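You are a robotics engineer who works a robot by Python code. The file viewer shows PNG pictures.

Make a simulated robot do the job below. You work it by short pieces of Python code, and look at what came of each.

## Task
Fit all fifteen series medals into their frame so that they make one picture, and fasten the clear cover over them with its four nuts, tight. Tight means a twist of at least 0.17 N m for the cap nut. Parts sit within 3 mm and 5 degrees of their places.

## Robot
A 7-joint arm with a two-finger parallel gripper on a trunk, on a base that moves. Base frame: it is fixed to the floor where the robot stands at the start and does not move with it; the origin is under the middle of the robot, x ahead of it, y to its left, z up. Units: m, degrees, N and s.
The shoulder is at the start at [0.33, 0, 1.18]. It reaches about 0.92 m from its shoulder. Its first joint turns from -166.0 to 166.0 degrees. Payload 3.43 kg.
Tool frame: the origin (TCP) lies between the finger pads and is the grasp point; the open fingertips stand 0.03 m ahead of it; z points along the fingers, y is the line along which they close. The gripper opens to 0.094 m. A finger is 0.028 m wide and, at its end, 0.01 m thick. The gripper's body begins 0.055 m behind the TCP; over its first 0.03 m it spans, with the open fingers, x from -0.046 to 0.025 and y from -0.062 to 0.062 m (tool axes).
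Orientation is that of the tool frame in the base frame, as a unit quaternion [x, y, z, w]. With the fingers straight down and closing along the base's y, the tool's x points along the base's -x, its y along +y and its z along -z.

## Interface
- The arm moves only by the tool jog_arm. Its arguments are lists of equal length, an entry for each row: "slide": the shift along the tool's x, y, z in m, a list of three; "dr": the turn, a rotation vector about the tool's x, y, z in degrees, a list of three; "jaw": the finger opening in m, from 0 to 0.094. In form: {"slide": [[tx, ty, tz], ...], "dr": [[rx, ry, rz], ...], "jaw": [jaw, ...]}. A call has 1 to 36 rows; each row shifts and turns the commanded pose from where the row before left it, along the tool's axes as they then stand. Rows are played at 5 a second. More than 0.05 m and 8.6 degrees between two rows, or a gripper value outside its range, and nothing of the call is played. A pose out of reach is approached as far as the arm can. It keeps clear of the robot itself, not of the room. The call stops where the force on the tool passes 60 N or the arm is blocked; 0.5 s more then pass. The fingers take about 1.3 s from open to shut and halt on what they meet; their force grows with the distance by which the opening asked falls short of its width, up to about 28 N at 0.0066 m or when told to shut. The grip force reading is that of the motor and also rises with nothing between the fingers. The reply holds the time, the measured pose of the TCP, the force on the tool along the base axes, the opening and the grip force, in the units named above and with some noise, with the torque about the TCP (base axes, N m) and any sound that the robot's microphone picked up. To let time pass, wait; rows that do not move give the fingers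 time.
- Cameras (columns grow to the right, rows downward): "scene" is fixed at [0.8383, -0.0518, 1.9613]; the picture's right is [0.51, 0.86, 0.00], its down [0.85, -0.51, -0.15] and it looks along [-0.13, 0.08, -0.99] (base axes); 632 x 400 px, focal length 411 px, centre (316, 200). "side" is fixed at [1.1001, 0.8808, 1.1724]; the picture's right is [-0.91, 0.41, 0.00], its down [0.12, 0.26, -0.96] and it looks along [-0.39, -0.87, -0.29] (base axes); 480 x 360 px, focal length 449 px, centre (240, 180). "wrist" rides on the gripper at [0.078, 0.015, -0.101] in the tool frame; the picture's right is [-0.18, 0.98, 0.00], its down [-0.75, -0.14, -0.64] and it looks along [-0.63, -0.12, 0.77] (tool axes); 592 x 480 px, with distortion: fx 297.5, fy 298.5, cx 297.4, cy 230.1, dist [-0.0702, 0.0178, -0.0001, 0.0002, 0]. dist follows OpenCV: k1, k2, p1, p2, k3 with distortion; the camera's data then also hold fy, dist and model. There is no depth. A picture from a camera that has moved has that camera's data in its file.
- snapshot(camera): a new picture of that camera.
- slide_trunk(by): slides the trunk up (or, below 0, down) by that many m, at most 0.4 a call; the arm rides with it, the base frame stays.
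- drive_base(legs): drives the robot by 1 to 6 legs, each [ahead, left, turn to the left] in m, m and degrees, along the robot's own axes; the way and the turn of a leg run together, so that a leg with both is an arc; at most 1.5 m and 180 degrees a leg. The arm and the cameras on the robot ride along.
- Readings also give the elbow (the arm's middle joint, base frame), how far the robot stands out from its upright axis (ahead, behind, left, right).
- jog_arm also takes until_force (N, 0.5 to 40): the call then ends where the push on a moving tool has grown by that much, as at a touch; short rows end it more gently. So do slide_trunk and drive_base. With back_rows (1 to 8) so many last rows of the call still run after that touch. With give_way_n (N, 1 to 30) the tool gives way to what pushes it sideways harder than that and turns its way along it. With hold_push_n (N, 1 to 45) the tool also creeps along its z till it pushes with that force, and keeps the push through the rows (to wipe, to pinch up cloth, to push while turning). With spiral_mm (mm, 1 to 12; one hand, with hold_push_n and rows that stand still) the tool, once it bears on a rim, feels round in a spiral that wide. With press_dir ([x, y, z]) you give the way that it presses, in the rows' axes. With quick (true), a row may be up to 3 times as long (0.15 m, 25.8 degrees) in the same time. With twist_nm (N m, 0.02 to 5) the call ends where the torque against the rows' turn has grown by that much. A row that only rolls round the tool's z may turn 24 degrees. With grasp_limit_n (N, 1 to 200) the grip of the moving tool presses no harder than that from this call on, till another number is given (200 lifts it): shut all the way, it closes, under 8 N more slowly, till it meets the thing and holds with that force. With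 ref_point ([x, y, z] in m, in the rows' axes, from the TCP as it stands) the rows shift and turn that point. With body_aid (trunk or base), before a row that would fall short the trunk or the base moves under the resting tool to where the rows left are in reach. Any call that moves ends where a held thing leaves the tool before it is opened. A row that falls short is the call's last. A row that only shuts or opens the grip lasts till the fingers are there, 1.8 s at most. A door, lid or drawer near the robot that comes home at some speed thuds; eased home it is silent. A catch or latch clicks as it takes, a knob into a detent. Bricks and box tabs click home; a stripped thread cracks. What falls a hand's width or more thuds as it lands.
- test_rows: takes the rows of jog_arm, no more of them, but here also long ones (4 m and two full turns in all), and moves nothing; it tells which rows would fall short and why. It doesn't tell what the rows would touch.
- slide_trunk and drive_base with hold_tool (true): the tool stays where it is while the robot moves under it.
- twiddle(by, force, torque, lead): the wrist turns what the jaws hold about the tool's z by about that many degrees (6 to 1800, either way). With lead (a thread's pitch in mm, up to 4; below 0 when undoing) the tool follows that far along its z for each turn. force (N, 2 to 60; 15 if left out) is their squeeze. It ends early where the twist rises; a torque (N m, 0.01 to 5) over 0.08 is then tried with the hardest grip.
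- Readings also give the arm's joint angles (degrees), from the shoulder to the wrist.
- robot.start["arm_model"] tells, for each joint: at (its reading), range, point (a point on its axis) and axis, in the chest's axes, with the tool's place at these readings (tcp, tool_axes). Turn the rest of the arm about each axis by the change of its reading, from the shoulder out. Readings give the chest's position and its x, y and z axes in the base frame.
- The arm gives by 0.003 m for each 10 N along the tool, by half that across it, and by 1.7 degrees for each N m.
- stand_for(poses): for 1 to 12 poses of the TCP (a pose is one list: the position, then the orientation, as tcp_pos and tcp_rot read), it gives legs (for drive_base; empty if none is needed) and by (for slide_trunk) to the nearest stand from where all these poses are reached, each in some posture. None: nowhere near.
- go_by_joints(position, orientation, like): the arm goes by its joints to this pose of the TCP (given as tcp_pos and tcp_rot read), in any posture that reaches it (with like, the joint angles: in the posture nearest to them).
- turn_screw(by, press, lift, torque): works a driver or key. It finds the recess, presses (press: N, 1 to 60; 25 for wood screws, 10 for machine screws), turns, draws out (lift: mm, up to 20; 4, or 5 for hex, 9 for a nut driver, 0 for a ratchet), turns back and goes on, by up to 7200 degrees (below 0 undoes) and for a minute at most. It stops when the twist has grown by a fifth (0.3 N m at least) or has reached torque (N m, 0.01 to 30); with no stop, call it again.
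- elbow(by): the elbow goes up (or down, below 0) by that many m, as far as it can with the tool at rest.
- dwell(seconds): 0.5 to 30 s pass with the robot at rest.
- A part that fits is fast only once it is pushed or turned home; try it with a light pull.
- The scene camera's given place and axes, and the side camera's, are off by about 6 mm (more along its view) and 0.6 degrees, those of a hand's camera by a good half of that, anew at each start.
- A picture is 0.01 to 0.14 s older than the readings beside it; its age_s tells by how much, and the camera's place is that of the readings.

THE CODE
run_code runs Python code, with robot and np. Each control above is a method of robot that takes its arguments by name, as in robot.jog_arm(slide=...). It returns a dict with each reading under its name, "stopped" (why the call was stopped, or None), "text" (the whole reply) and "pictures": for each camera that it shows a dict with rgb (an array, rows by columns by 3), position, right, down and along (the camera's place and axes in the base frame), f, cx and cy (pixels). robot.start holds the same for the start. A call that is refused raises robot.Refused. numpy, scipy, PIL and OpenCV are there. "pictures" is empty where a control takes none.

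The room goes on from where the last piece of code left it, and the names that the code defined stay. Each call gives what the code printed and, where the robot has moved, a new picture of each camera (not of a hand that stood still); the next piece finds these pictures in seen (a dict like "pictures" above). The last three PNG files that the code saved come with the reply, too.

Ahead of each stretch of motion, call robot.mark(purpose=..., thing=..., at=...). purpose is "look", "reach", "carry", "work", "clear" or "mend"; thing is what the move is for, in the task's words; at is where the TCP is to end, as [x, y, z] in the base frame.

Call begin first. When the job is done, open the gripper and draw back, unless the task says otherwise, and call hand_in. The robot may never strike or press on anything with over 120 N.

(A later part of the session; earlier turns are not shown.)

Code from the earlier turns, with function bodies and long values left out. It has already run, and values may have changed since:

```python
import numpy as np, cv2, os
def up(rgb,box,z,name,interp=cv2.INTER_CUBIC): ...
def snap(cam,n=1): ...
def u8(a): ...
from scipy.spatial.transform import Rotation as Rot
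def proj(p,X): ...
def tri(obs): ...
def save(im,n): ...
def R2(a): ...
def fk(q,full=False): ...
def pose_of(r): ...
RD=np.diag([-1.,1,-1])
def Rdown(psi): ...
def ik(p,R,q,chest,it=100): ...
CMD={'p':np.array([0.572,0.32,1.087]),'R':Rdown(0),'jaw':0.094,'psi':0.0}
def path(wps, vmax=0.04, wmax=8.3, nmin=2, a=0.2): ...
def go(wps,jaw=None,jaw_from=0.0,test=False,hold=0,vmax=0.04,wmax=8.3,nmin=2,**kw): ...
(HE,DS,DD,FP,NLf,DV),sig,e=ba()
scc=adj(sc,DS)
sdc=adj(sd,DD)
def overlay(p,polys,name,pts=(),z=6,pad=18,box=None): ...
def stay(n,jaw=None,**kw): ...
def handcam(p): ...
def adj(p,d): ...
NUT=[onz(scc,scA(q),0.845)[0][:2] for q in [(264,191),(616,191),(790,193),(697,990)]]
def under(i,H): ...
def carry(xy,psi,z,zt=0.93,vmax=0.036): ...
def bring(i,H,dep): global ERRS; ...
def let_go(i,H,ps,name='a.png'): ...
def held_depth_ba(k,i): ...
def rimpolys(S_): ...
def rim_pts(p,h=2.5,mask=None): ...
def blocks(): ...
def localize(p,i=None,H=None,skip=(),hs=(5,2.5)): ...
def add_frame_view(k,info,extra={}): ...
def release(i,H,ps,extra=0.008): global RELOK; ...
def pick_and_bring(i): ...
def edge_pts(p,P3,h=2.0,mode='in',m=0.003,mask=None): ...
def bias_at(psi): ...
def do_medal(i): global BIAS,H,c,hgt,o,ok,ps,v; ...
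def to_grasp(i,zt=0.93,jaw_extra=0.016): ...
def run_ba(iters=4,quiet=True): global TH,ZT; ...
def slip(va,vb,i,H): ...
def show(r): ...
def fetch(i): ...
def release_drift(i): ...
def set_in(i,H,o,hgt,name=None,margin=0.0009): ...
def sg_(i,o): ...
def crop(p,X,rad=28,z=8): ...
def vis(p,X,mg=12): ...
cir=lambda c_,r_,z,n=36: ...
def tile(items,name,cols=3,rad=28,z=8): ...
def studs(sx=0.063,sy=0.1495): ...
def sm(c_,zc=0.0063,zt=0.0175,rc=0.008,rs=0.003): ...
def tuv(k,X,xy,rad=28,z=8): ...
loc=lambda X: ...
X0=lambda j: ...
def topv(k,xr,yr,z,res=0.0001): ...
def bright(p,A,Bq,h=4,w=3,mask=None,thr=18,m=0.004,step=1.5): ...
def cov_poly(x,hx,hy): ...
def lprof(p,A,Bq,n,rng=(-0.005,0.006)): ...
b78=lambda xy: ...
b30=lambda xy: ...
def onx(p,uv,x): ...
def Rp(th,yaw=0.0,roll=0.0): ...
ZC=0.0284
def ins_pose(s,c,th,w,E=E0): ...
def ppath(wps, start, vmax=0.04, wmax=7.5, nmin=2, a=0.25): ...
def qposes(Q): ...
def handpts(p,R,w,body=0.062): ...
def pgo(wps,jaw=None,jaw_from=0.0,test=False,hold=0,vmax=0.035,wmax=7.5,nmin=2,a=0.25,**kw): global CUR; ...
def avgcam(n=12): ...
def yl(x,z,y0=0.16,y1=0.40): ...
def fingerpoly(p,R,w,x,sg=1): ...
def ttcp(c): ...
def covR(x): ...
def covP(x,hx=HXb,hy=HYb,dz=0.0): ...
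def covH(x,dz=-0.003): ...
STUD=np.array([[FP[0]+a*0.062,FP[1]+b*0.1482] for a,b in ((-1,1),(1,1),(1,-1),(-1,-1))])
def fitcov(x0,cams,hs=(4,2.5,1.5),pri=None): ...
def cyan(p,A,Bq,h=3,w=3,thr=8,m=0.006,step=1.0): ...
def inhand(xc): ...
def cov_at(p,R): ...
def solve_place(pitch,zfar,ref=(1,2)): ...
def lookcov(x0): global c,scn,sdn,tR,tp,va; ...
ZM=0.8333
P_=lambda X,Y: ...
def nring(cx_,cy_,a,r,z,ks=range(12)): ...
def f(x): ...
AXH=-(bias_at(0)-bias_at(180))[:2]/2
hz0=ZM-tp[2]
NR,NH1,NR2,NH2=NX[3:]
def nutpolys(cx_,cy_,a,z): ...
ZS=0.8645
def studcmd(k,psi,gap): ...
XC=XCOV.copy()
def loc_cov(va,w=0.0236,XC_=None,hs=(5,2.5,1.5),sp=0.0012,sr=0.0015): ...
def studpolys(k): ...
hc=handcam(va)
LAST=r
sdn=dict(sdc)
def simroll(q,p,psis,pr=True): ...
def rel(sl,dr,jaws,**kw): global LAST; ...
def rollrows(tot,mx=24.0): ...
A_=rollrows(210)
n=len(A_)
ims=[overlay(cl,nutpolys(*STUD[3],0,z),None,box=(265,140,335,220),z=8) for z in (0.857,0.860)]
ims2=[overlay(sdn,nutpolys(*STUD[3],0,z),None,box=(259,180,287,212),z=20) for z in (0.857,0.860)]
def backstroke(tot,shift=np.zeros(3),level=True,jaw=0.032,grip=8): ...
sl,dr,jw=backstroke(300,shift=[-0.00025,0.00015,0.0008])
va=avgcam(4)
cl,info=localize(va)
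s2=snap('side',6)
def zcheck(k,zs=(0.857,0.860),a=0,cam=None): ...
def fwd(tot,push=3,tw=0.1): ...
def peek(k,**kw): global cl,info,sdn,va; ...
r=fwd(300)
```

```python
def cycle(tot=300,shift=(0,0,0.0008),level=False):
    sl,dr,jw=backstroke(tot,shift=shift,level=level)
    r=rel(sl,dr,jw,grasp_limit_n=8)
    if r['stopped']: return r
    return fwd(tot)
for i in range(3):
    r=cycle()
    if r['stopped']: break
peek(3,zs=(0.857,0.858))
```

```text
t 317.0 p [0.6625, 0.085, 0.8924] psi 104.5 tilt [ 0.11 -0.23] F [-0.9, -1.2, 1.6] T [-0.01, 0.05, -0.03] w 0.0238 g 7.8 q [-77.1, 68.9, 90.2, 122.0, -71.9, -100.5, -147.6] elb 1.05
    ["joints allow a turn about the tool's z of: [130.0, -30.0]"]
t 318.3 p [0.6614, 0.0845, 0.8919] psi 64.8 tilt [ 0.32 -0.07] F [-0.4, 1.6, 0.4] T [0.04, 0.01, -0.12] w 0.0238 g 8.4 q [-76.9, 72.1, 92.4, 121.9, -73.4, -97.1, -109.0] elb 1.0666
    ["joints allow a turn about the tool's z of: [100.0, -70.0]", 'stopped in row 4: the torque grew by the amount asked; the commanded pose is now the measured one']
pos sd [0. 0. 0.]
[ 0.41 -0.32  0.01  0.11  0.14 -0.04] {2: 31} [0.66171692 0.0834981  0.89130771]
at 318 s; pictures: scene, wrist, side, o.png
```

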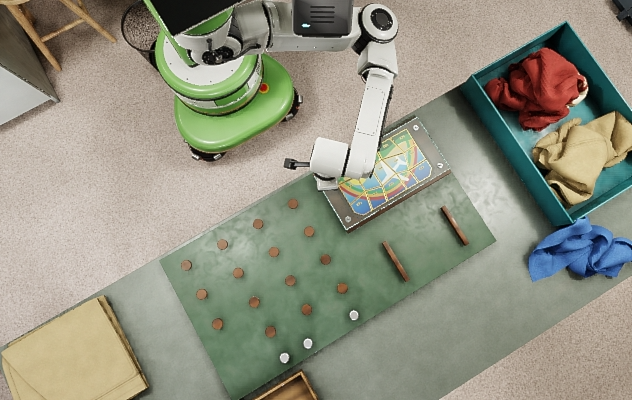

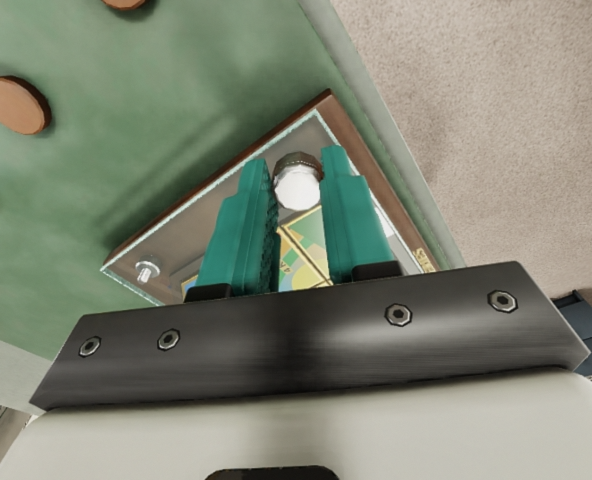

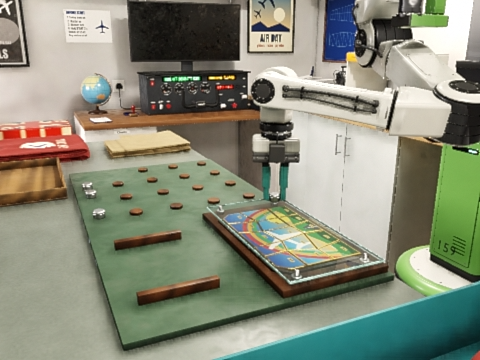

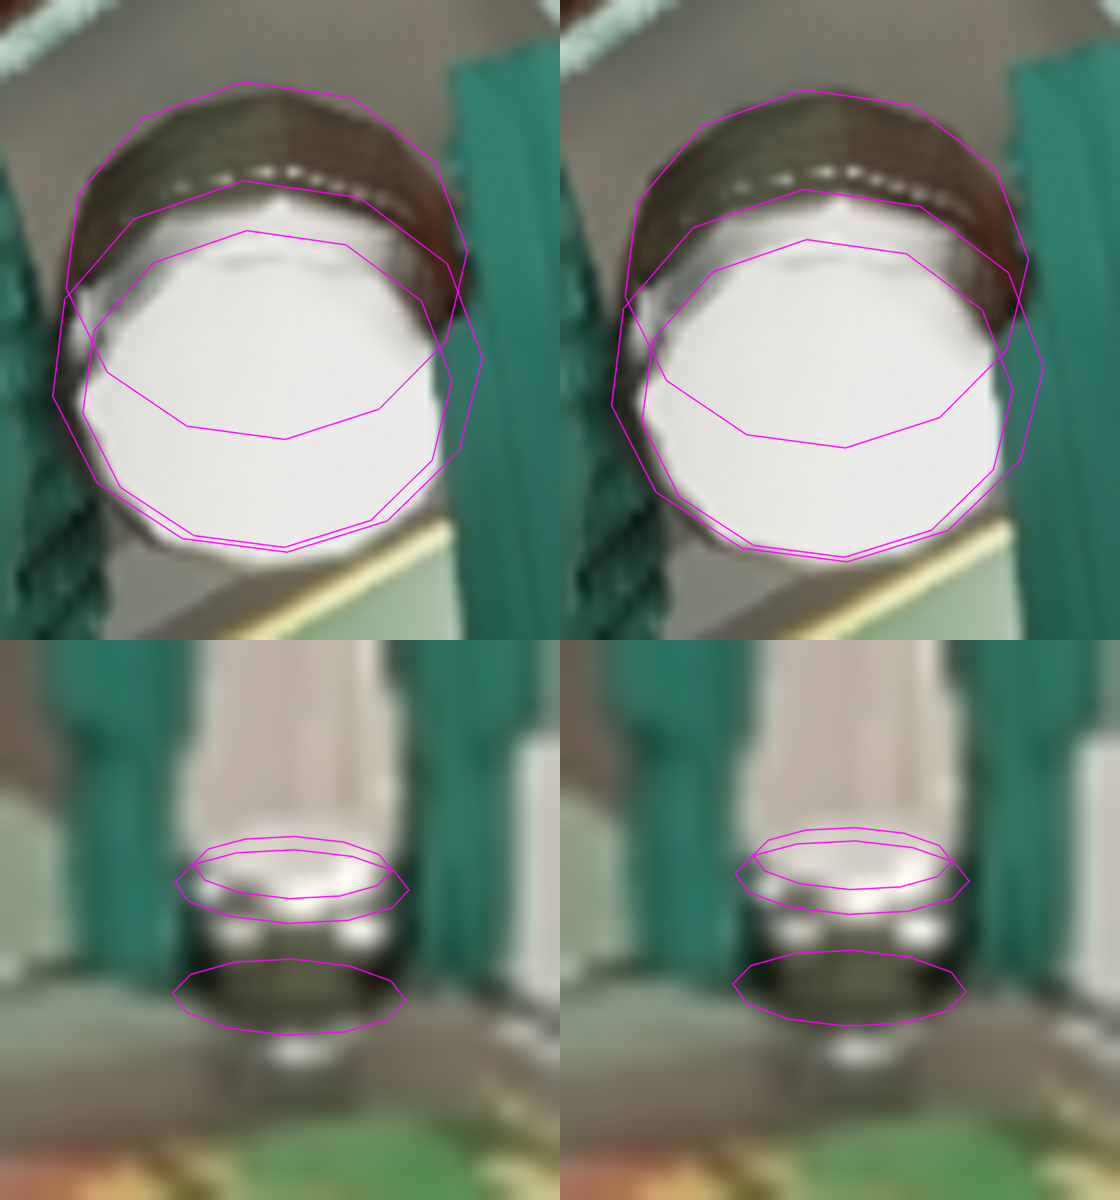

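```python
def tq(n=3):
    return LAST['wrist_torque'][2]
r=rel([[0,0,0]]*5,[[0,0,a] for a in (2,2,2,0,0)],[0.0]*5,grasp_limit_n=200)
```

```text
t 319.8 p [0.6615, 0.0845, 0.892] psi 59.2 tilt [-0.04 -0.16] F [-0.52, -0.49, 0.23] T [0.02, 0.04, 0.1] w 0.0236 g 27.1 q [-76.8, 73.1, 93.4, 121.7, -73.9, -95.9, -103.6] elb 1.0731
    ["joints allow a turn about the tool's z of: [90.0, -70.0]"]
at 320 s; pictures: scene, wrist, side
```

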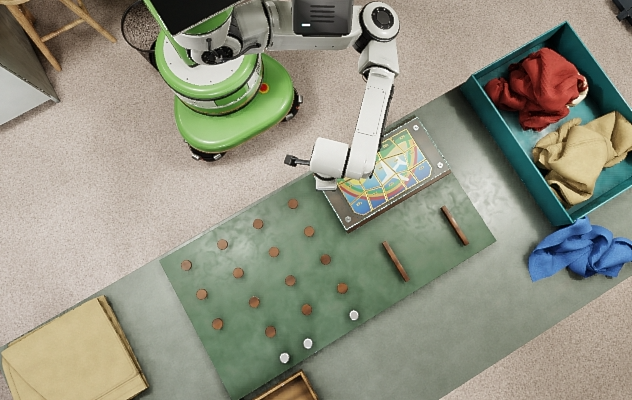

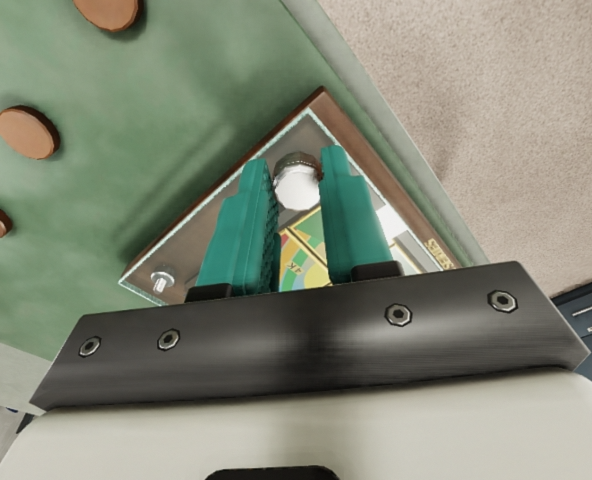

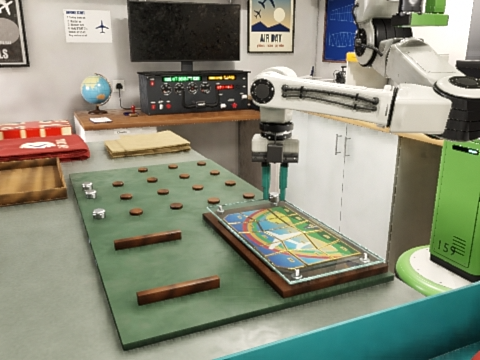

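```python
n=24
r=rel([[0,0,0]]*n,[[0,0,2.0]]*n,[0.0]*n,twist_nm=0.14)
```

```text
t 321.6 p [0.6615, 0.0846, 0.892] psi 52.6 tilt [-0.05 -0.41] F [-1.0, -0.2, 0.6] T [-0.11, -0.06, -0.08] w 0.0236 g 26.7 q [-76.7, 73.6, 93.7, 121.6, -74.3, -95.3, -97.2] elb 1.0749
    ["joints allow a turn about the tool's z of: [90.0, -80.0]", 'stopped in row 4: the torque grew by the amount asked; the commanded pose is now the measured one']
at 322 s; pictures: scene, wrist, side
```

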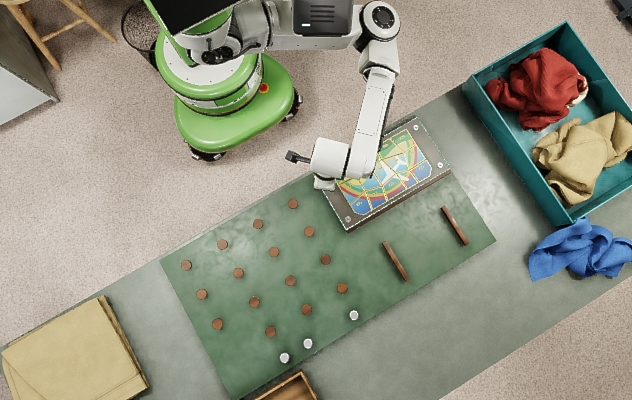

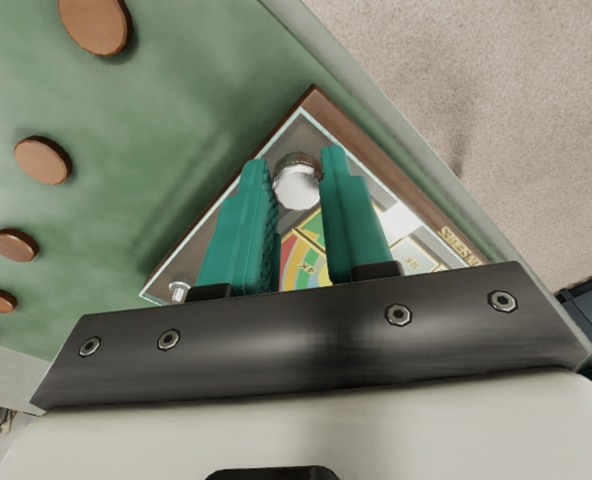

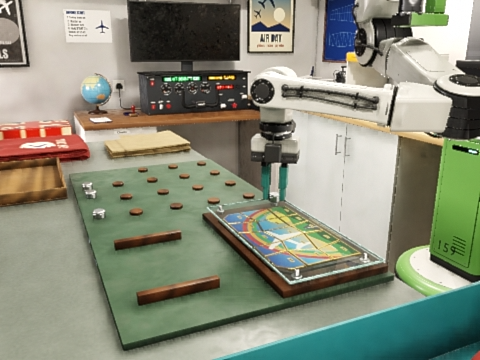

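```python
r=rel([[0,0,0]]*2,[[0,0,1.5]]*2,[0.0]*2)
```

```text
t 322.4 p [0.6616, 0.0846, 0.892] psi 50.6 tilt [-0.16 -0.2 ] F [-0.7, -0.7, -1.0] T [0.01, 0.0, 0.29] w 0.0236 g 26.8 q [-76.7, 73.7, 93.8, 121.5, -74.5, -95.2, -95.2] elb 1.0748
    ["joints allow a turn about the tool's z of: [90.0, -80.0]"]
at 322 s; pictures: scene, wrist, side
```

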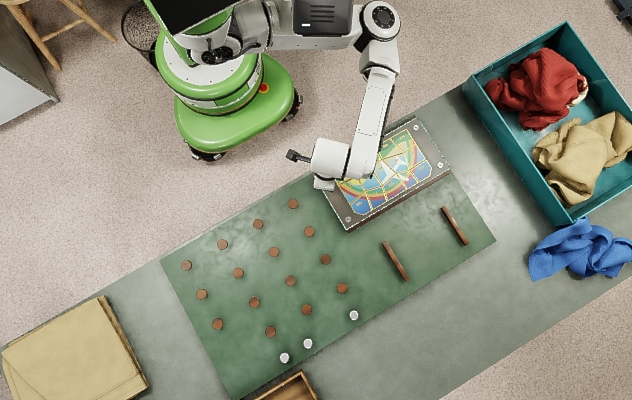

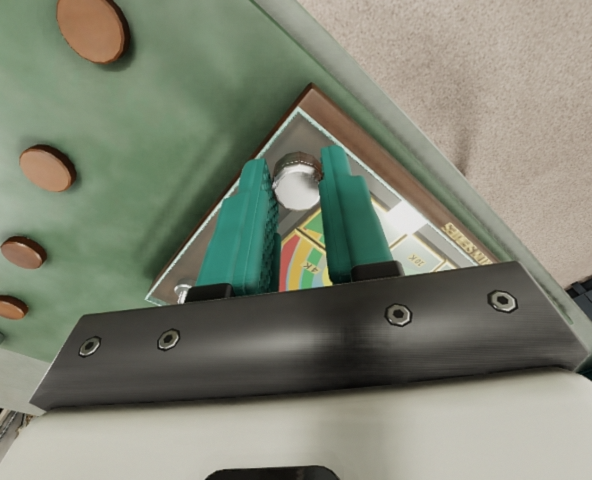

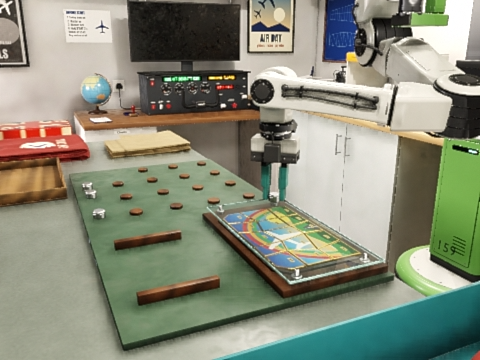

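```python
robot.mark(purpose="clear",thing="cap nut",at=[0.662,0.085,0.93])
r=rel([[0,0,0],[0,0,-0.008],[0,0,-0.016],[0,0,-0.010]],[[0,0,0]]*4,[0.040]*4)
robot.mark(purpose="reach",thing="cap nut",at=[1.010,-0.033,0.866])
r=robot.drive_base(legs=[[0.08,0,0]]); LAST=r; print(r['text'])
```

```text
t 324.7 p [0.6626, 0.0843, 0.9255] psi 49.9 tilt [-0.11 -0.3 ] F [-0.1, -0.6, 0.6] T [0.0, 0.01, 0.01] w 0.0394 g 0.1 q [-75.8, 76.0, 89.5, 122.5, -78.7, -97.8, -95.9] elb 1.0931
    ["joints allow a turn about the tool's z of: [80.0, -80.0]"]
t: 326.2
tcp_pos: [0.7432, 0.0839, 0.9256]
tcp_rot: [-0.422, 0.907, -0.001, -0.002]
force: [-0.6, 0.9, 0.3]
wrist_torque: [-0.01, -0.01, -0.02]
gripper_width: 0.0394
grasp_force: 0.0
joint angles: [-75.9, 75.9, 89.6, 122.4, -78.6, -97.7, -95.8]
elbow: [0.5394, 0.3407, 1.0933]
trunk travel left (down, up): [-0.378, 0.232]
robot x, y, heading: [0.0801, -0.0, -0.3]
stands out: [0.758, 0.45, 0.42, 0.29]
chest position: [0.4121, -0.0009, 1.1826]
chest axes: [[1.0, -0.0018, -0.0002], [0.0018, 1.0, -0.0001], [0.0002, 0.0001, 1.0]]
at 326 s; pictures: scene, wrist, side
```

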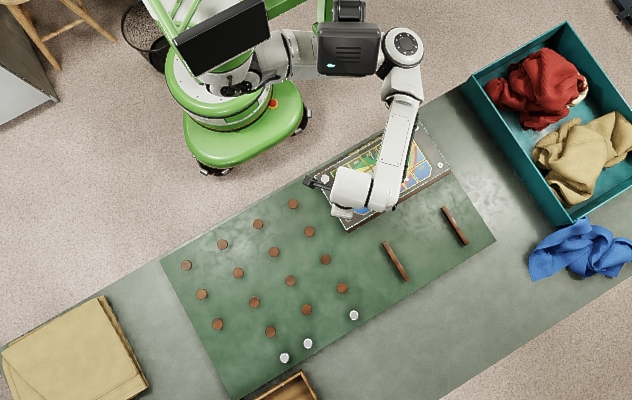

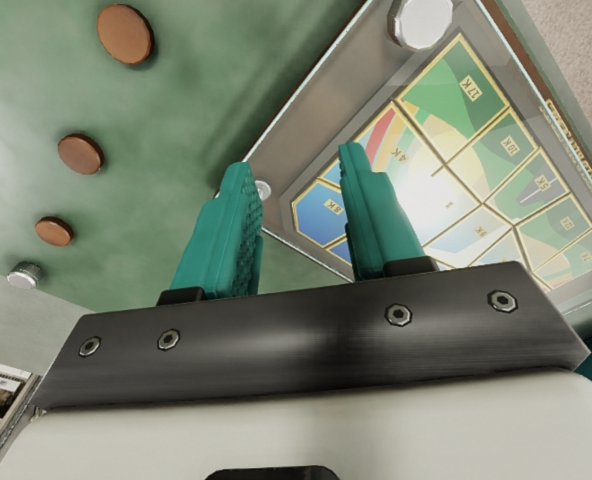

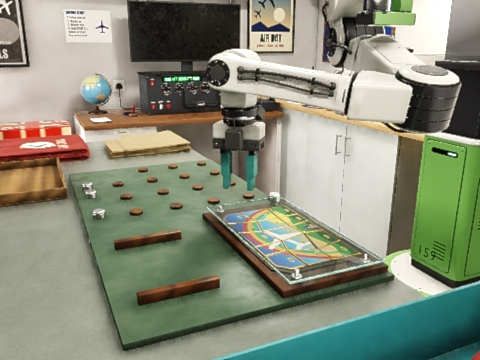

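```python
def sync():
    p_,R_=pose_of(LAST); CMD['p']=p_-[0,0,0.0015]; CMD['R']=R_; CMD['psi']=float(np.degrees(np.arctan2(-R_[1,0],-R_[0,0]))); CMD['jaw']=0.040
sync(); print(CMD)
PSN=85
hov=np.r_[NUT[0]-R2(np.radians(PSN))@AXH-bias_at(PSN)[:2],ZM+0.022+ZC-0.0015]; p0=CMD['p'].copy()
wp=[(np.r_[p0[:2]*0.5+hov[:2]*0.5,0.922],CMD['psi']*0.5+PSN*0.5),(np.r_[p0[:2]*0.07+hov[:2]*0.93,0.903],PSN-2),(hov,PSN)]
t=go(wp,jaw=0.040,test=True)
if 'every row' in t['text']:
    r=go(wp,jaw=0.040,hold=1)
    va=avgcam(5); c=adj(va,HE); tp,tR=ttcp(c); print('tp-cmd',np.round((tp-CMD['p'])*1e3,2),r['tcp_rot'])
    NR=0.0125; NB=0.002
    overlay(c,nutpolys(*NUT[0],0,ZM+NB),'o.png',box=(250,115,345,210),z=11)
```

```text
{'p': array([0.7432, 0.0839, 0.9241]), 'R': array([[-6.44086664e-01, -7.64947469e-01, -2.78194692e-03],
       [-7.64939475e-01,  6.44092660e-01, -3.49941743e-03],
       [ 4.46870210e-03, -1.25907081e-04, -9.99990007e-01]]), 'jaw': 0.04, 'psi': 49.90228713278141}
9 every row is in reach
t 328.6 p [ 1.0073 -0.0319  0.8835] dp [-1.5  0.5  1.3] F [-0.8, 0.9, 0.3] T [-0.01, -0.01, 0.02] w 0.0394 g 0.0 q [-31.7, 75.0, 80.6, 62.8, -72.7, -91.2, -114.6] stop None
pos sd [0. 0. 0.]
tp-cmd [ 1.45 -2.66 -0.04] [-0.675, 0.738, -0.001, -0.002]
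at 329 s; pictures: scene, wrist, side, o.png
```

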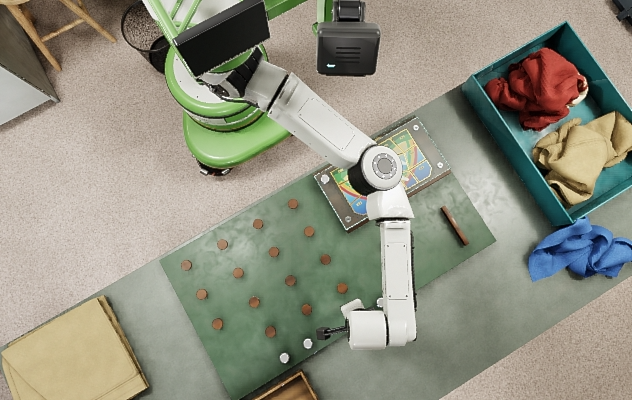

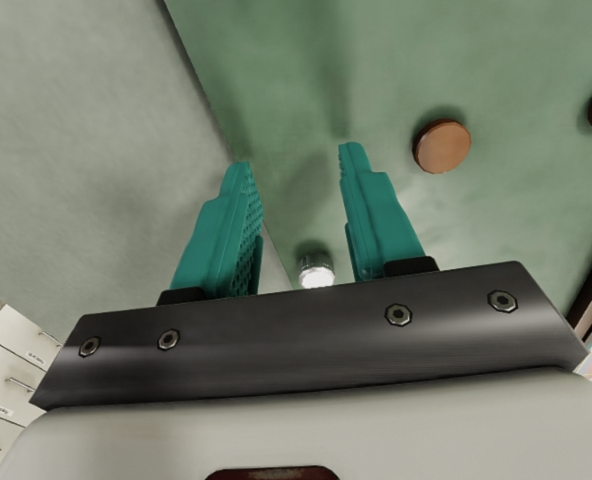

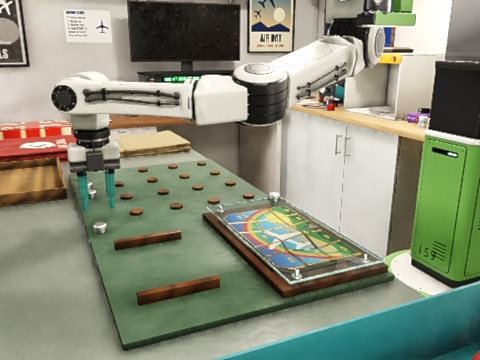

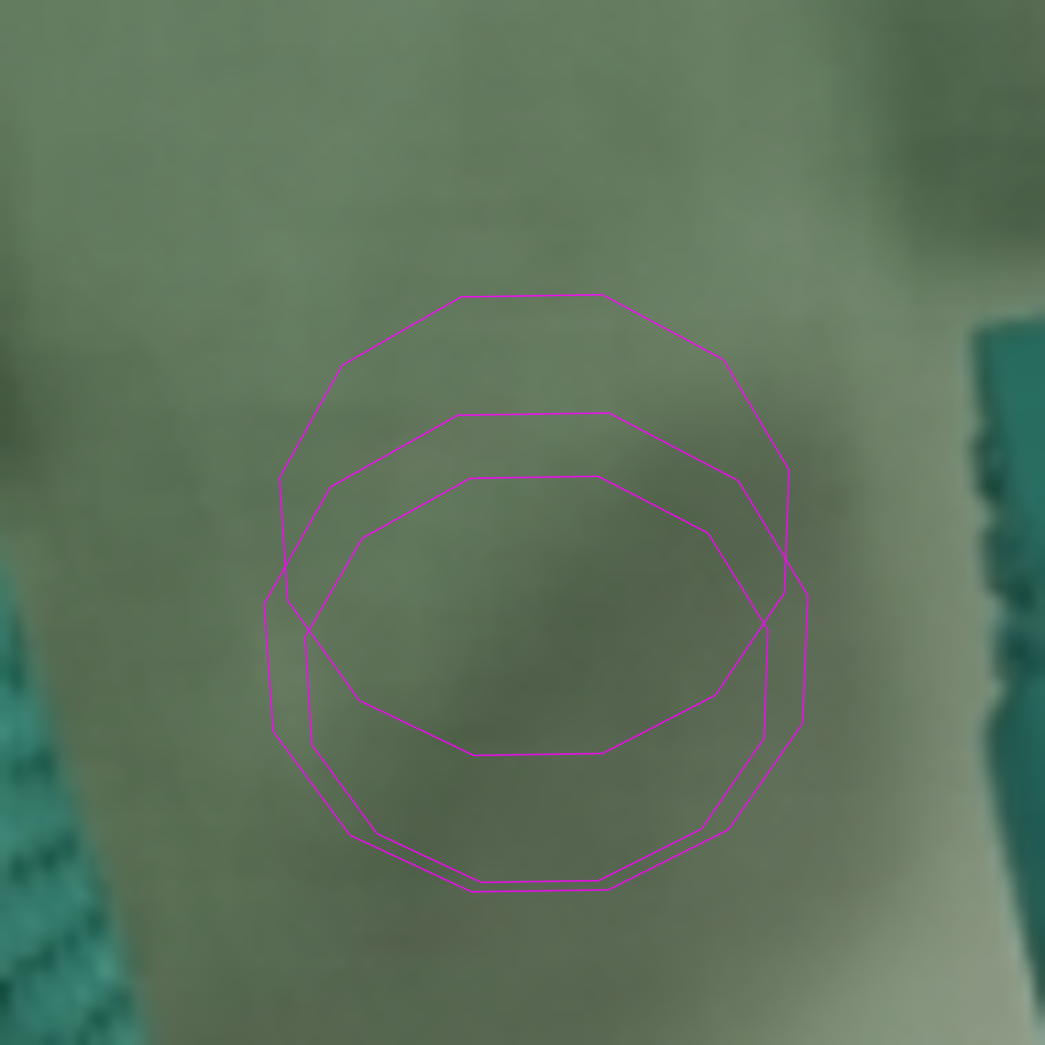

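```python
print(r['text'])
s1=snap('scene',6); s2=snap('side',6); scn=dict(scc); scn['avg']=s1['avg']; sdn=dict(sdc); sdn['avg']=s2['avg']
X,res=tri([(c,(316.5,272)),(sdn,(99.5,227)),(scn,(380.5,302))]); print(X,res)
up(u8(s1['avg']),(160,100,520,400),3.5,'scene.png'); up(u8(s2['avg']),(50,140,400,350),4,'side.png')
up(u8(va['avg']),(280,235,350,300),14,'w.png')
```

```text
t: 328.6
tcp_pos: [1.0073, -0.0319, 0.8835]
tcp_rot: [-0.675, 0.738, -0.001, -0.002]
force: [-0.8, 0.9, 0.3]
wrist_torque: [-0.01, -0.01, 0.02]
gripper_width: 0.0394
grasp_force: 0.0
joint angles: [-31.7, 75.0, 80.6, 62.8, -72.7, -91.2, -114.6]
elbow: [0.7373, 0.1552, 1.0937]
joints allow a turn about the tool's z of: [280.0, -60.0]
trunk travel left (down, up): [-0.378, 0.232]
robot x, y, heading: [0.0796, -0.0, -0.3]
stands out: [1.003, 0.45, 0.29, 0.29]
chest position: [0.4113, -0.0009, 1.1812]
chest axes: [[1.0, -0.0018, -0.0003], [0.0018, 1.0, 0.0], [0.0003, 0.0, 1.0]]
[1.0192201  0.04627543 0.84134276] [array([0.7, 0.8]), array([-0.1,  0.2]), array([-0.2,  0.1])]
at 329 s; pictures: scene.png, side.png, w.png
```

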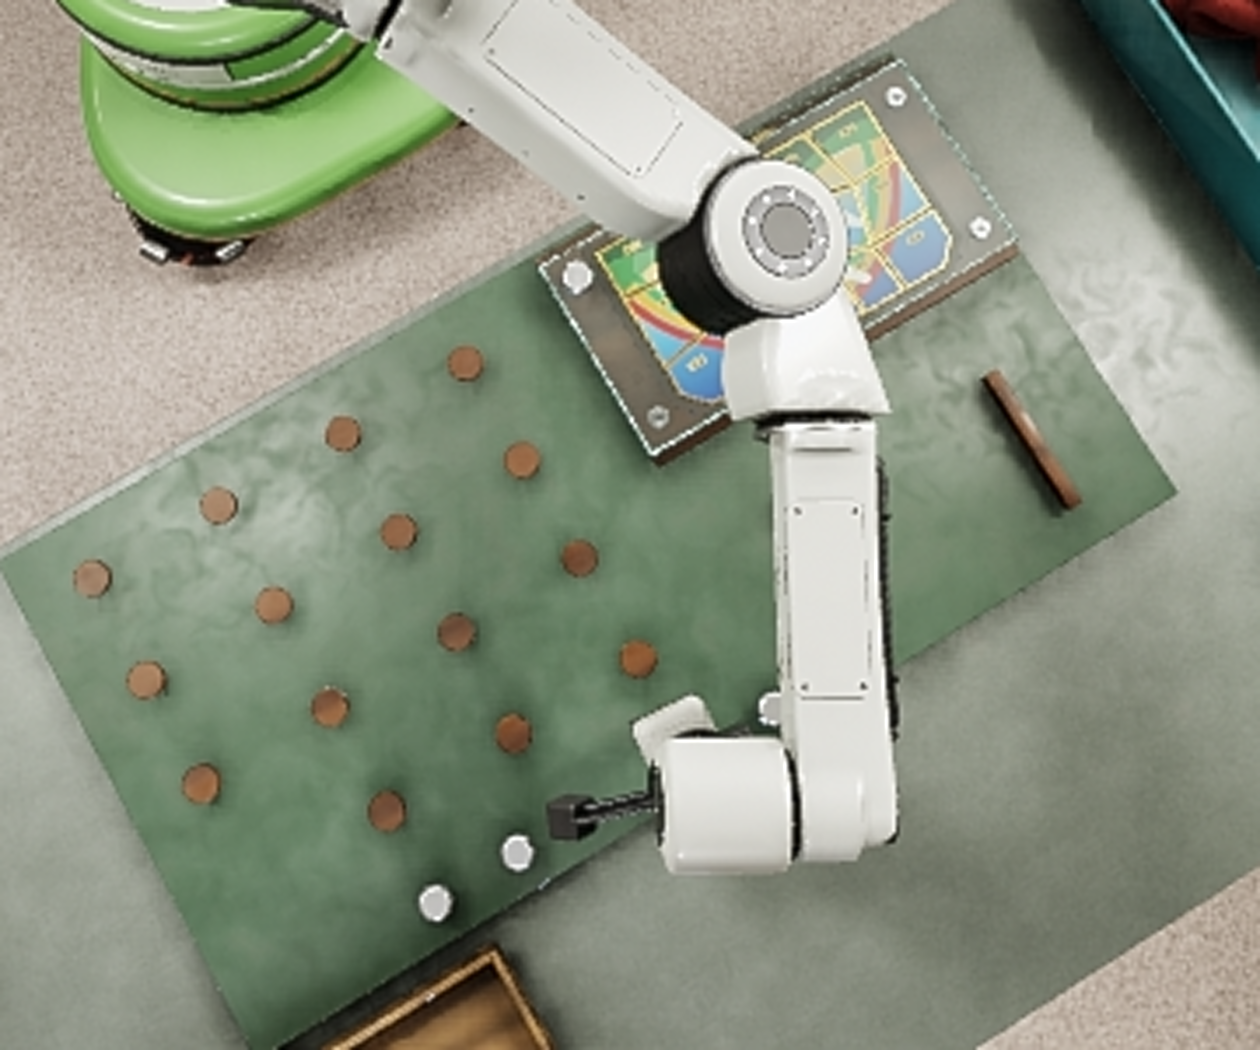

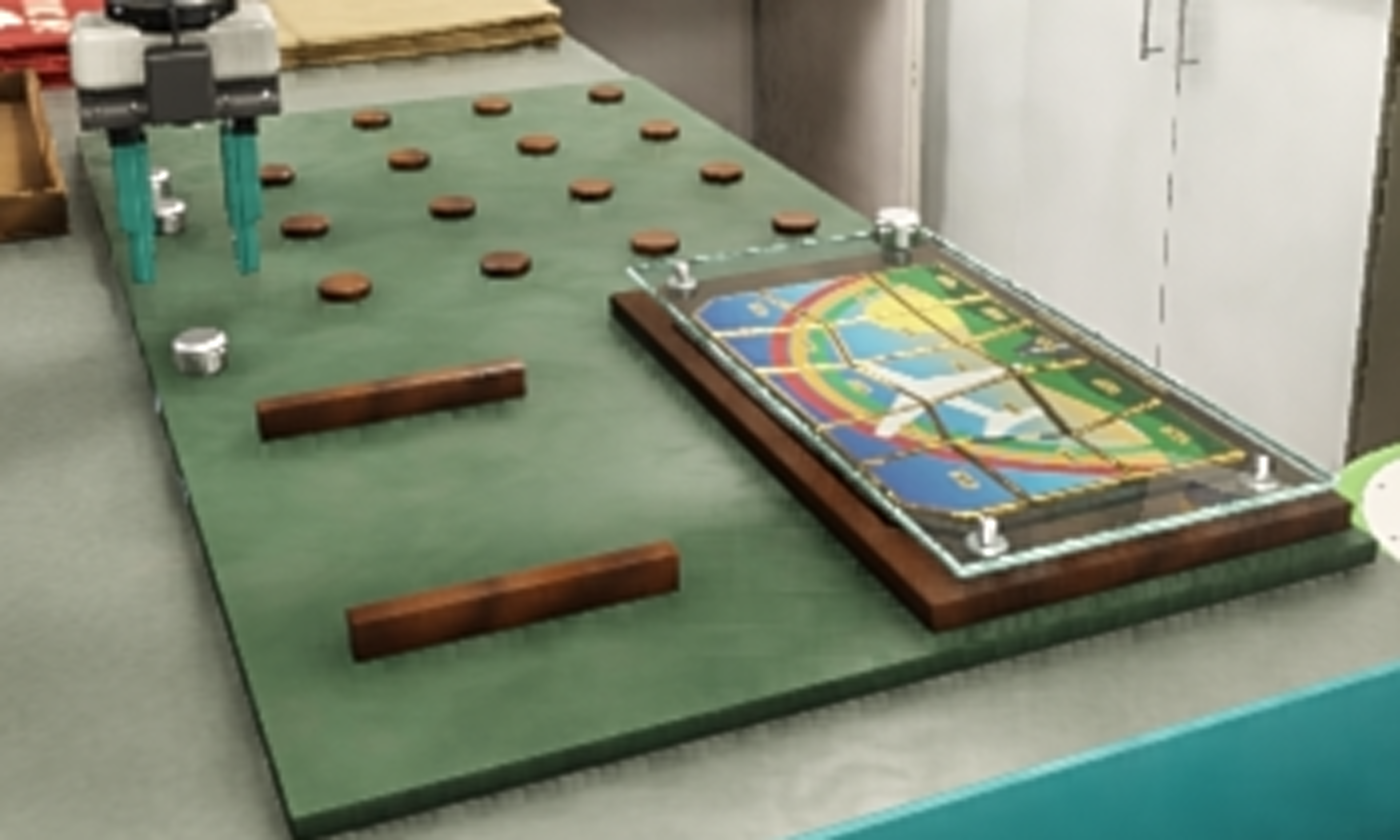

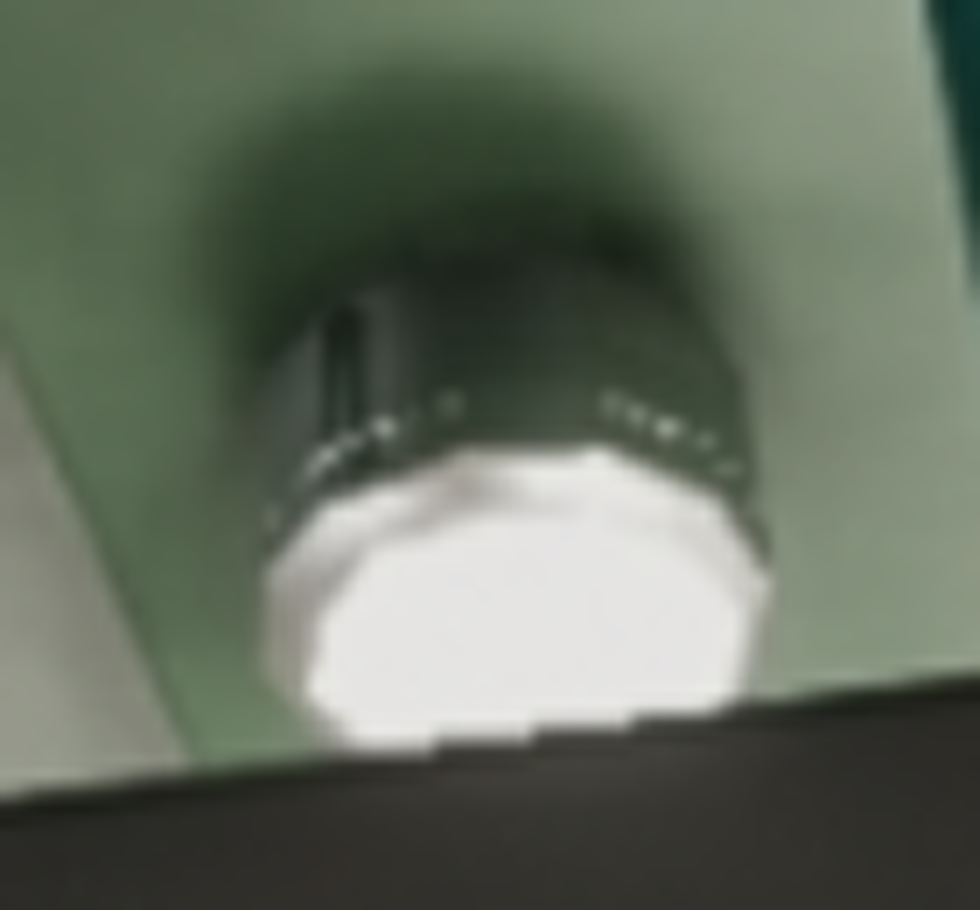

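```python
NUT[0]=X[:2].copy()
robot.mark(purpose="reach",thing="cap nut",at=[float(X[0]),float(X[1]),0.866])
hov=np.r_[NUT[0]-R2(np.radians(PSN))@AXH-bias_at(PSN)[:2],ZM+0.022+ZC-0.001]; p0=CMD['p'].copy()
r=go([((p0+hov)/2+[0,0,0.003],PSN),(hov,PSN)],vmax=0.03,hold=1)
def samp1(img,uv): return cv2.remap(img,uv[:,0:1].astype(np.float32),uv[:,1:2].astype(np.float32),cv2.INTER_LINEAR)[:,0]
def nutscore(cam,img,x,z):
    # edge contrast along near shoulder, near bottom and far top outline
    cp=cam['position'][:2]-x[:2]; cp/=np.linalg.norm(cp); S=0
    for r_,z_,lo,hi,w_ in ((NR,z+NB+NH1,0.35,1.1,1.0),(NR,z+NB,0.5,1.1,0.5),(NR2,z+NB+NH2,-1.1,-0.6,1.0)):
        V=nring(x[0],x[1],x[2],r_,z_); t=np.linspace(0.08,0.92,6)[:,None]
        for j in range(12):
            A_,B_=V[j],V[(j+1)%12]; n_=(A_+B_)[:2]/2-x[:2]; n_/=np.linalg.norm(n_); cs=n_@cp
            wt=np.clip((cs-lo)/0.25,0,1)*np.clip((hi-cs)/0.25+ (1 if hi>1 else 0),0,1)
            if wt<=0: continue
            uv=proj(cam,A_+(B_-A_)*t); d=uv[-1]-uv[0]; nr=np.array([d[1],-d[0]])/np.linalg.norm(d)
            g=np.linalg.norm(samp1(img,uv+0.7*nr)-samp1(img,uv-0.7*nr),axis=1); S+=w_*wt*np.sqrt(g).sum()
    return S
def fitnut(cam,xy,z,rng=0.003,a0=None):
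    from scipy.optimize import minimize
    img=cv2.GaussianBlur(cam['avg'].astype(np.float32),(0,0),0.6); best=[]
    for dx in np.arange(-rng,rng+1e-6,0.00075):
        for dy in np.arange(-rng,rng+1e-6,0.00075):
            for a in (np.radians(np.arange(0,30,7.5)) if a0 is None else [a0]): x=np.r_[xy+[dx,dy],a]; best.append((-nutscore(cam,img,x,z),*x))
    best.sort(); out=[]
    for b in best[:3]:
        s_=minimize(lambda y:-nutscore(cam,img,y*[1e-3,1e-3,0.1],z),np.array(b[1:])/[1e-3,1e-3,0.1],method='Nelder-Mead',options=dict(xatol=0.01,fatol=0.01,initial_simplex=np.array(b[1:])/[1e-3,1e-3,0.1]+np.vstack([np.zeros(3),0.4*np.eye(3)])))
        out.append((s_.fun,*(s_.x*[1e-3,1e-3,0.1])))
    out.sort(); return np.array(out[0][1:])
def seenut(rng=0.003,a0=None):
    global va,hc,hz0,tp
    va=avgcam(5); tp,tR=ttcp(adj(va,HE)); hc=handcam(va); zt=0.5*(tp[2]+LAST['tcp_pos'][2]-0.0003); hz0=ZM-zt
    x=fitnut(hc,AXH,hz0,rng,a0); print('z',round(zt,4),'nut-axis mm',np.round((x[:2]-AXH)*1e3,2),'ang',round(np.degrees(x[2])%30,1))
    overlay(hc,nutpolys(*x,hz0+NB),'o.png',z=11,pad=14); return x,zt
NR=0.01255; NR2=0.0104
xn,zt=seenut()
```

```text
t 330.1 p [1.0203 0.0462 0.8834] dp [ 2.6 -0.4  0.7] F [0.3, 0.3, 0.7] T [-0.01, 0.01, -0.01] w 0.0394 g 0.1 q [-37.4, 75.5, 80.4, 58.9, -73.0, -90.5, -105.2] stop None
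pos sd [0. 0. 0.]
z 0.8821 nut-axis mm [0.79 1.35] ang 4.0
at 330 s; pictures: scene, wrist, side, o.png
```

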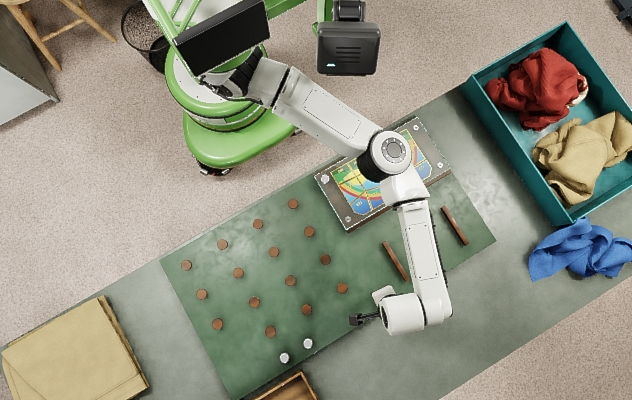

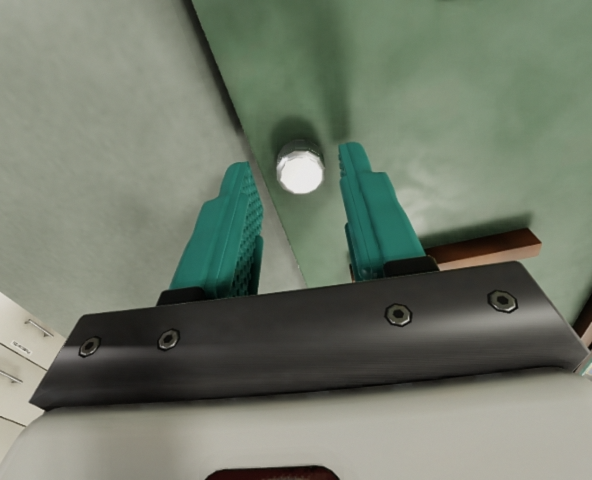

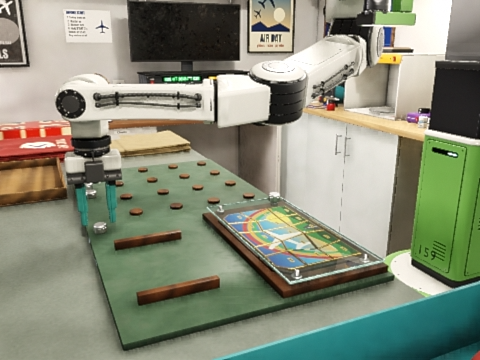

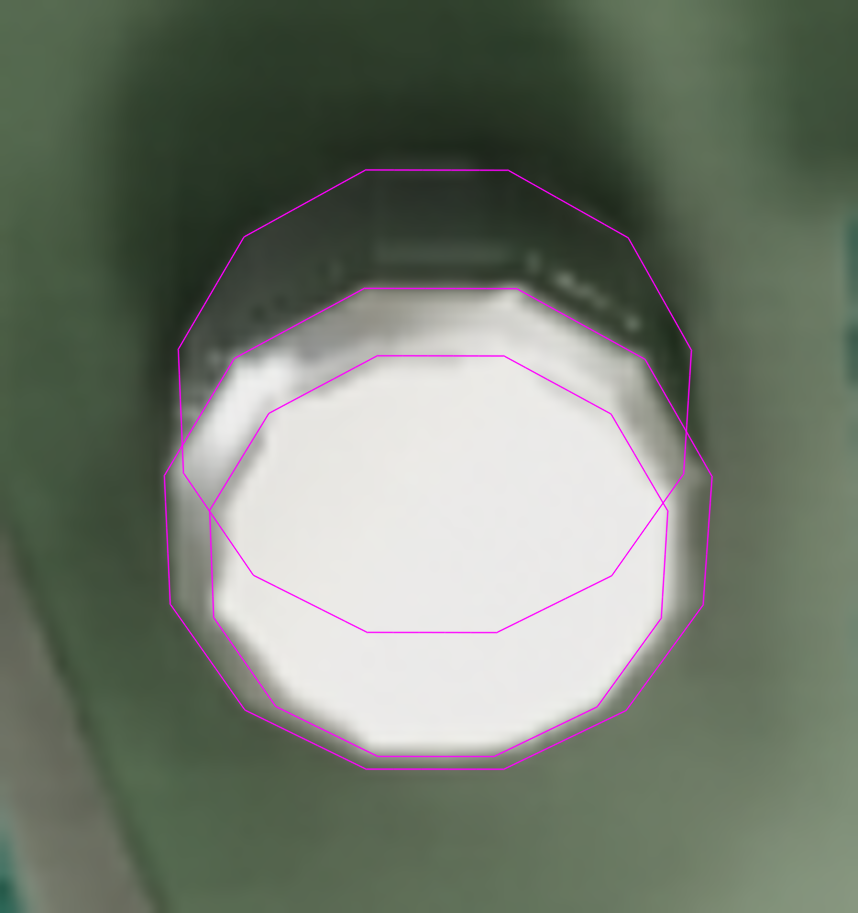

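```python
def gripnut(xn,zt):
    d=R2(np.radians(CMD['psi']))@(xn[:2]-AXH); da=(np.degrees(xn[2])-15+15)%30-15
    pg=np.r_[CMD['p'][:2]+d,CMD['p'][2]+(ZM+0.004+ZC-zt)]
    go([(pg,CMD['psi']+da)],vmax=0.008,nmin=3)
    stay(1,jaw=0.0,grasp_limit_n=200)
    return seenut(0.0015,np.radians(15))
xn,zt=gripnut(xn,zt); print(CMD['psi'])
```

```text
t 331.2 p [1.0181 0.0489 0.8685] dp [1.7 1.4 2.2] F [0.0, -0.1, -0.4] T [0.02, 0.03, -0.05] w 0.0394 g 0.0 q [-37.7, 74.5, 81.3, 58.9, -72.2, -89.2, -94.3] stop None
t 331.9 p [1.018  0.0484 0.868 ] dp [1.6 0.9 1.7] F [0.16, 0.03, -0.13] T [0.04, -0.02, 0.0] w 0.0238 g 27.5 q [-37.6, 74.4, 81.2, 58.9, -72.2, -89.2, -94.3] stop None
pos sd [0. 0. 0.]
z 0.8667 nut-axis mm [-0.7  0.4] ang 18.5
74.03627885537655
at 332 s; pictures: scene, wrist, side, o.png
```

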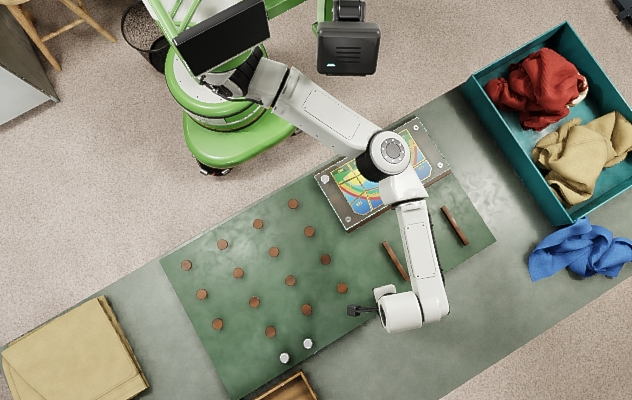

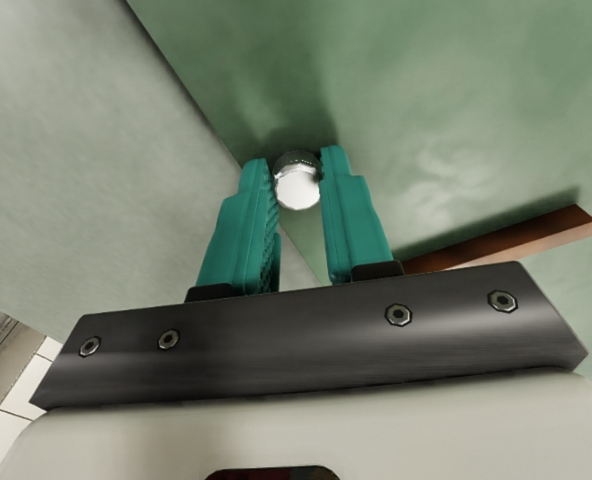

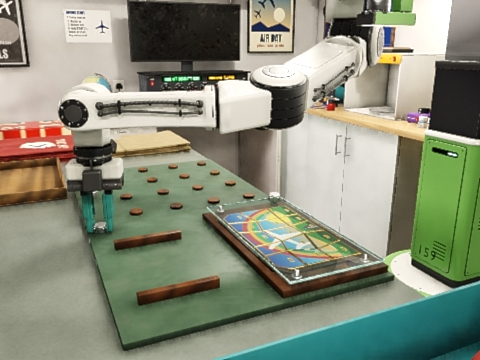

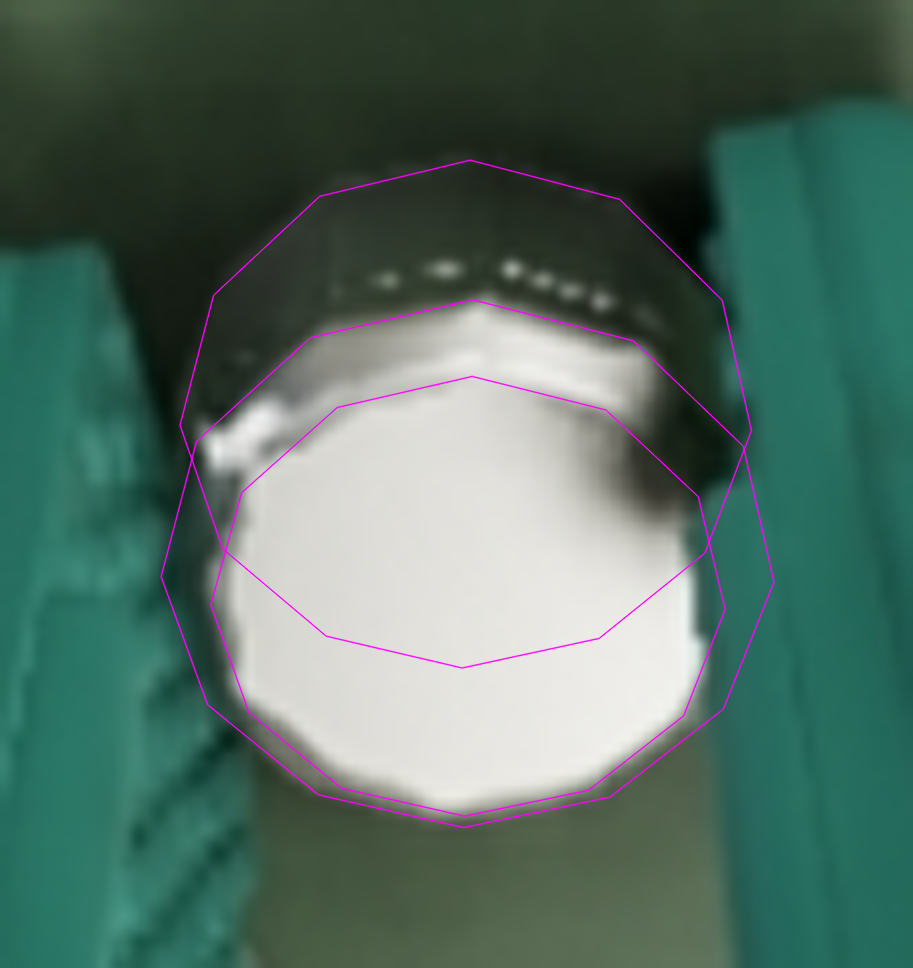

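```python
def j7_at(p,psi,via):
    q=np.radians(LAST['joint angles']); ch=np.array(LAST['chest position'])
    for Q_ in path(via): q,e=ik(Q_[:3],Rdown(Q_[3]),q,ch)
    return np.round(np.degrees(q),1),np.round(fk(q,True)[2][3]+ch,3)
def carrywp(k,psi):
    pe=studcmd(k,psi,0.004); p0=CMD['p'].copy(); s0=CMD['psi']
    return [(p0+np.r_[(pe-p0)[:2]*0.01,0.022],s0+(psi-s0)*0.02),(np.r_[p0[:2]*0.7+pe[:2]*0.3,0.920],s0+(psi-s0)*0.33),(np.r_[p0[:2]*0.06+pe[:2]*0.94,0.916],s0+(psi-s0)*0.96),(pe,psi)]
NH=np.r_[xn[0]+0.0001,AXH[1]+0.0002]; NZ=ZM-zt; EZ=0.001
wp=carrywp(1,150); print(j7_at(None,None,wp)); t=go(wp,test=True)
robot.mark(purpose="carry",thing="cap nut",at=[float(v) for v in wp[-1][0]-[0,0,0.008]])
def seestud(k):
    global va,cl,info,tp,tR,sdn
    va=avgcam(5); va['r']=LAST; cl,info=localize(va); tp,tR=ttcp(cl)
    print(np.round(info['d']*1e3,2),{k_:sum(len(u) for u in E.values()) for k_,E in info['Ms'].items()})
    out=[]
    for nm,cam in (('reading',adj(va,HE)),('medals',cl),('cover',loc_cov(va)[0])):
        p_,R_=ttcp(cam); e=p_+R_@RD.T@np.r_[NH,NZ]-np.r_[STUD[k],ZS]; out.append(e); print(nm,'nut-stud',np.round(e*1e3,2))
    overlay(cl,[covP(XC)]+studpolys(k)[:2],'o.png',box=(200,70,400,260),z=6)
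    return out
if 'every row' in t['text']:
    r=go(wp,hold=1); es=seestud(1)
```

```text
(array([ -88.6,   71.6,   78.7,   81.7,  -70. ,  -97.9, -139.9]), array([0.457, 0.353, 1.073]))
13 every row is in reach
t 335.5 p [0.7846 0.3811 0.9025] dp [ 0.2 -0.8  1.6] F [0.4, 0.5, -0.7] T [0.01, -0.02, 0.0] w 0.0234 g 28.0 q [-88.7, 73.0, 80.0, 81.6, -71.6, -97.2, -140.6] stop None
pos sd [0. 0. 0.]
[ 0.04 -0.03 -0.54 -0.52  0.03  0.59] {11: 113, 1: 29, 5: 160, 9: 175, 4: 150, 14: 94, 13: 39, 10: 102}
[(14, 0.04), (146, -0.0), None, (35, -0.01)] [-0.01  0.25  0.45 -0.04 -0.19  0.04]
reading nut-stud [-1.06 -0.19  3.11]
medals nut-stud [-0.86 -0.43  3.54]
cover nut-stud [-1.4   0.15  2.93]
code19:52: RuntimeWarning: invalid value encountered in cast
  cv=lambda uv:np.round(((uv-box[:2]+0.5)*z-0.5)*16).astype(np.int32)
at 336 s; pictures: scene, wrist, side, o.png
```

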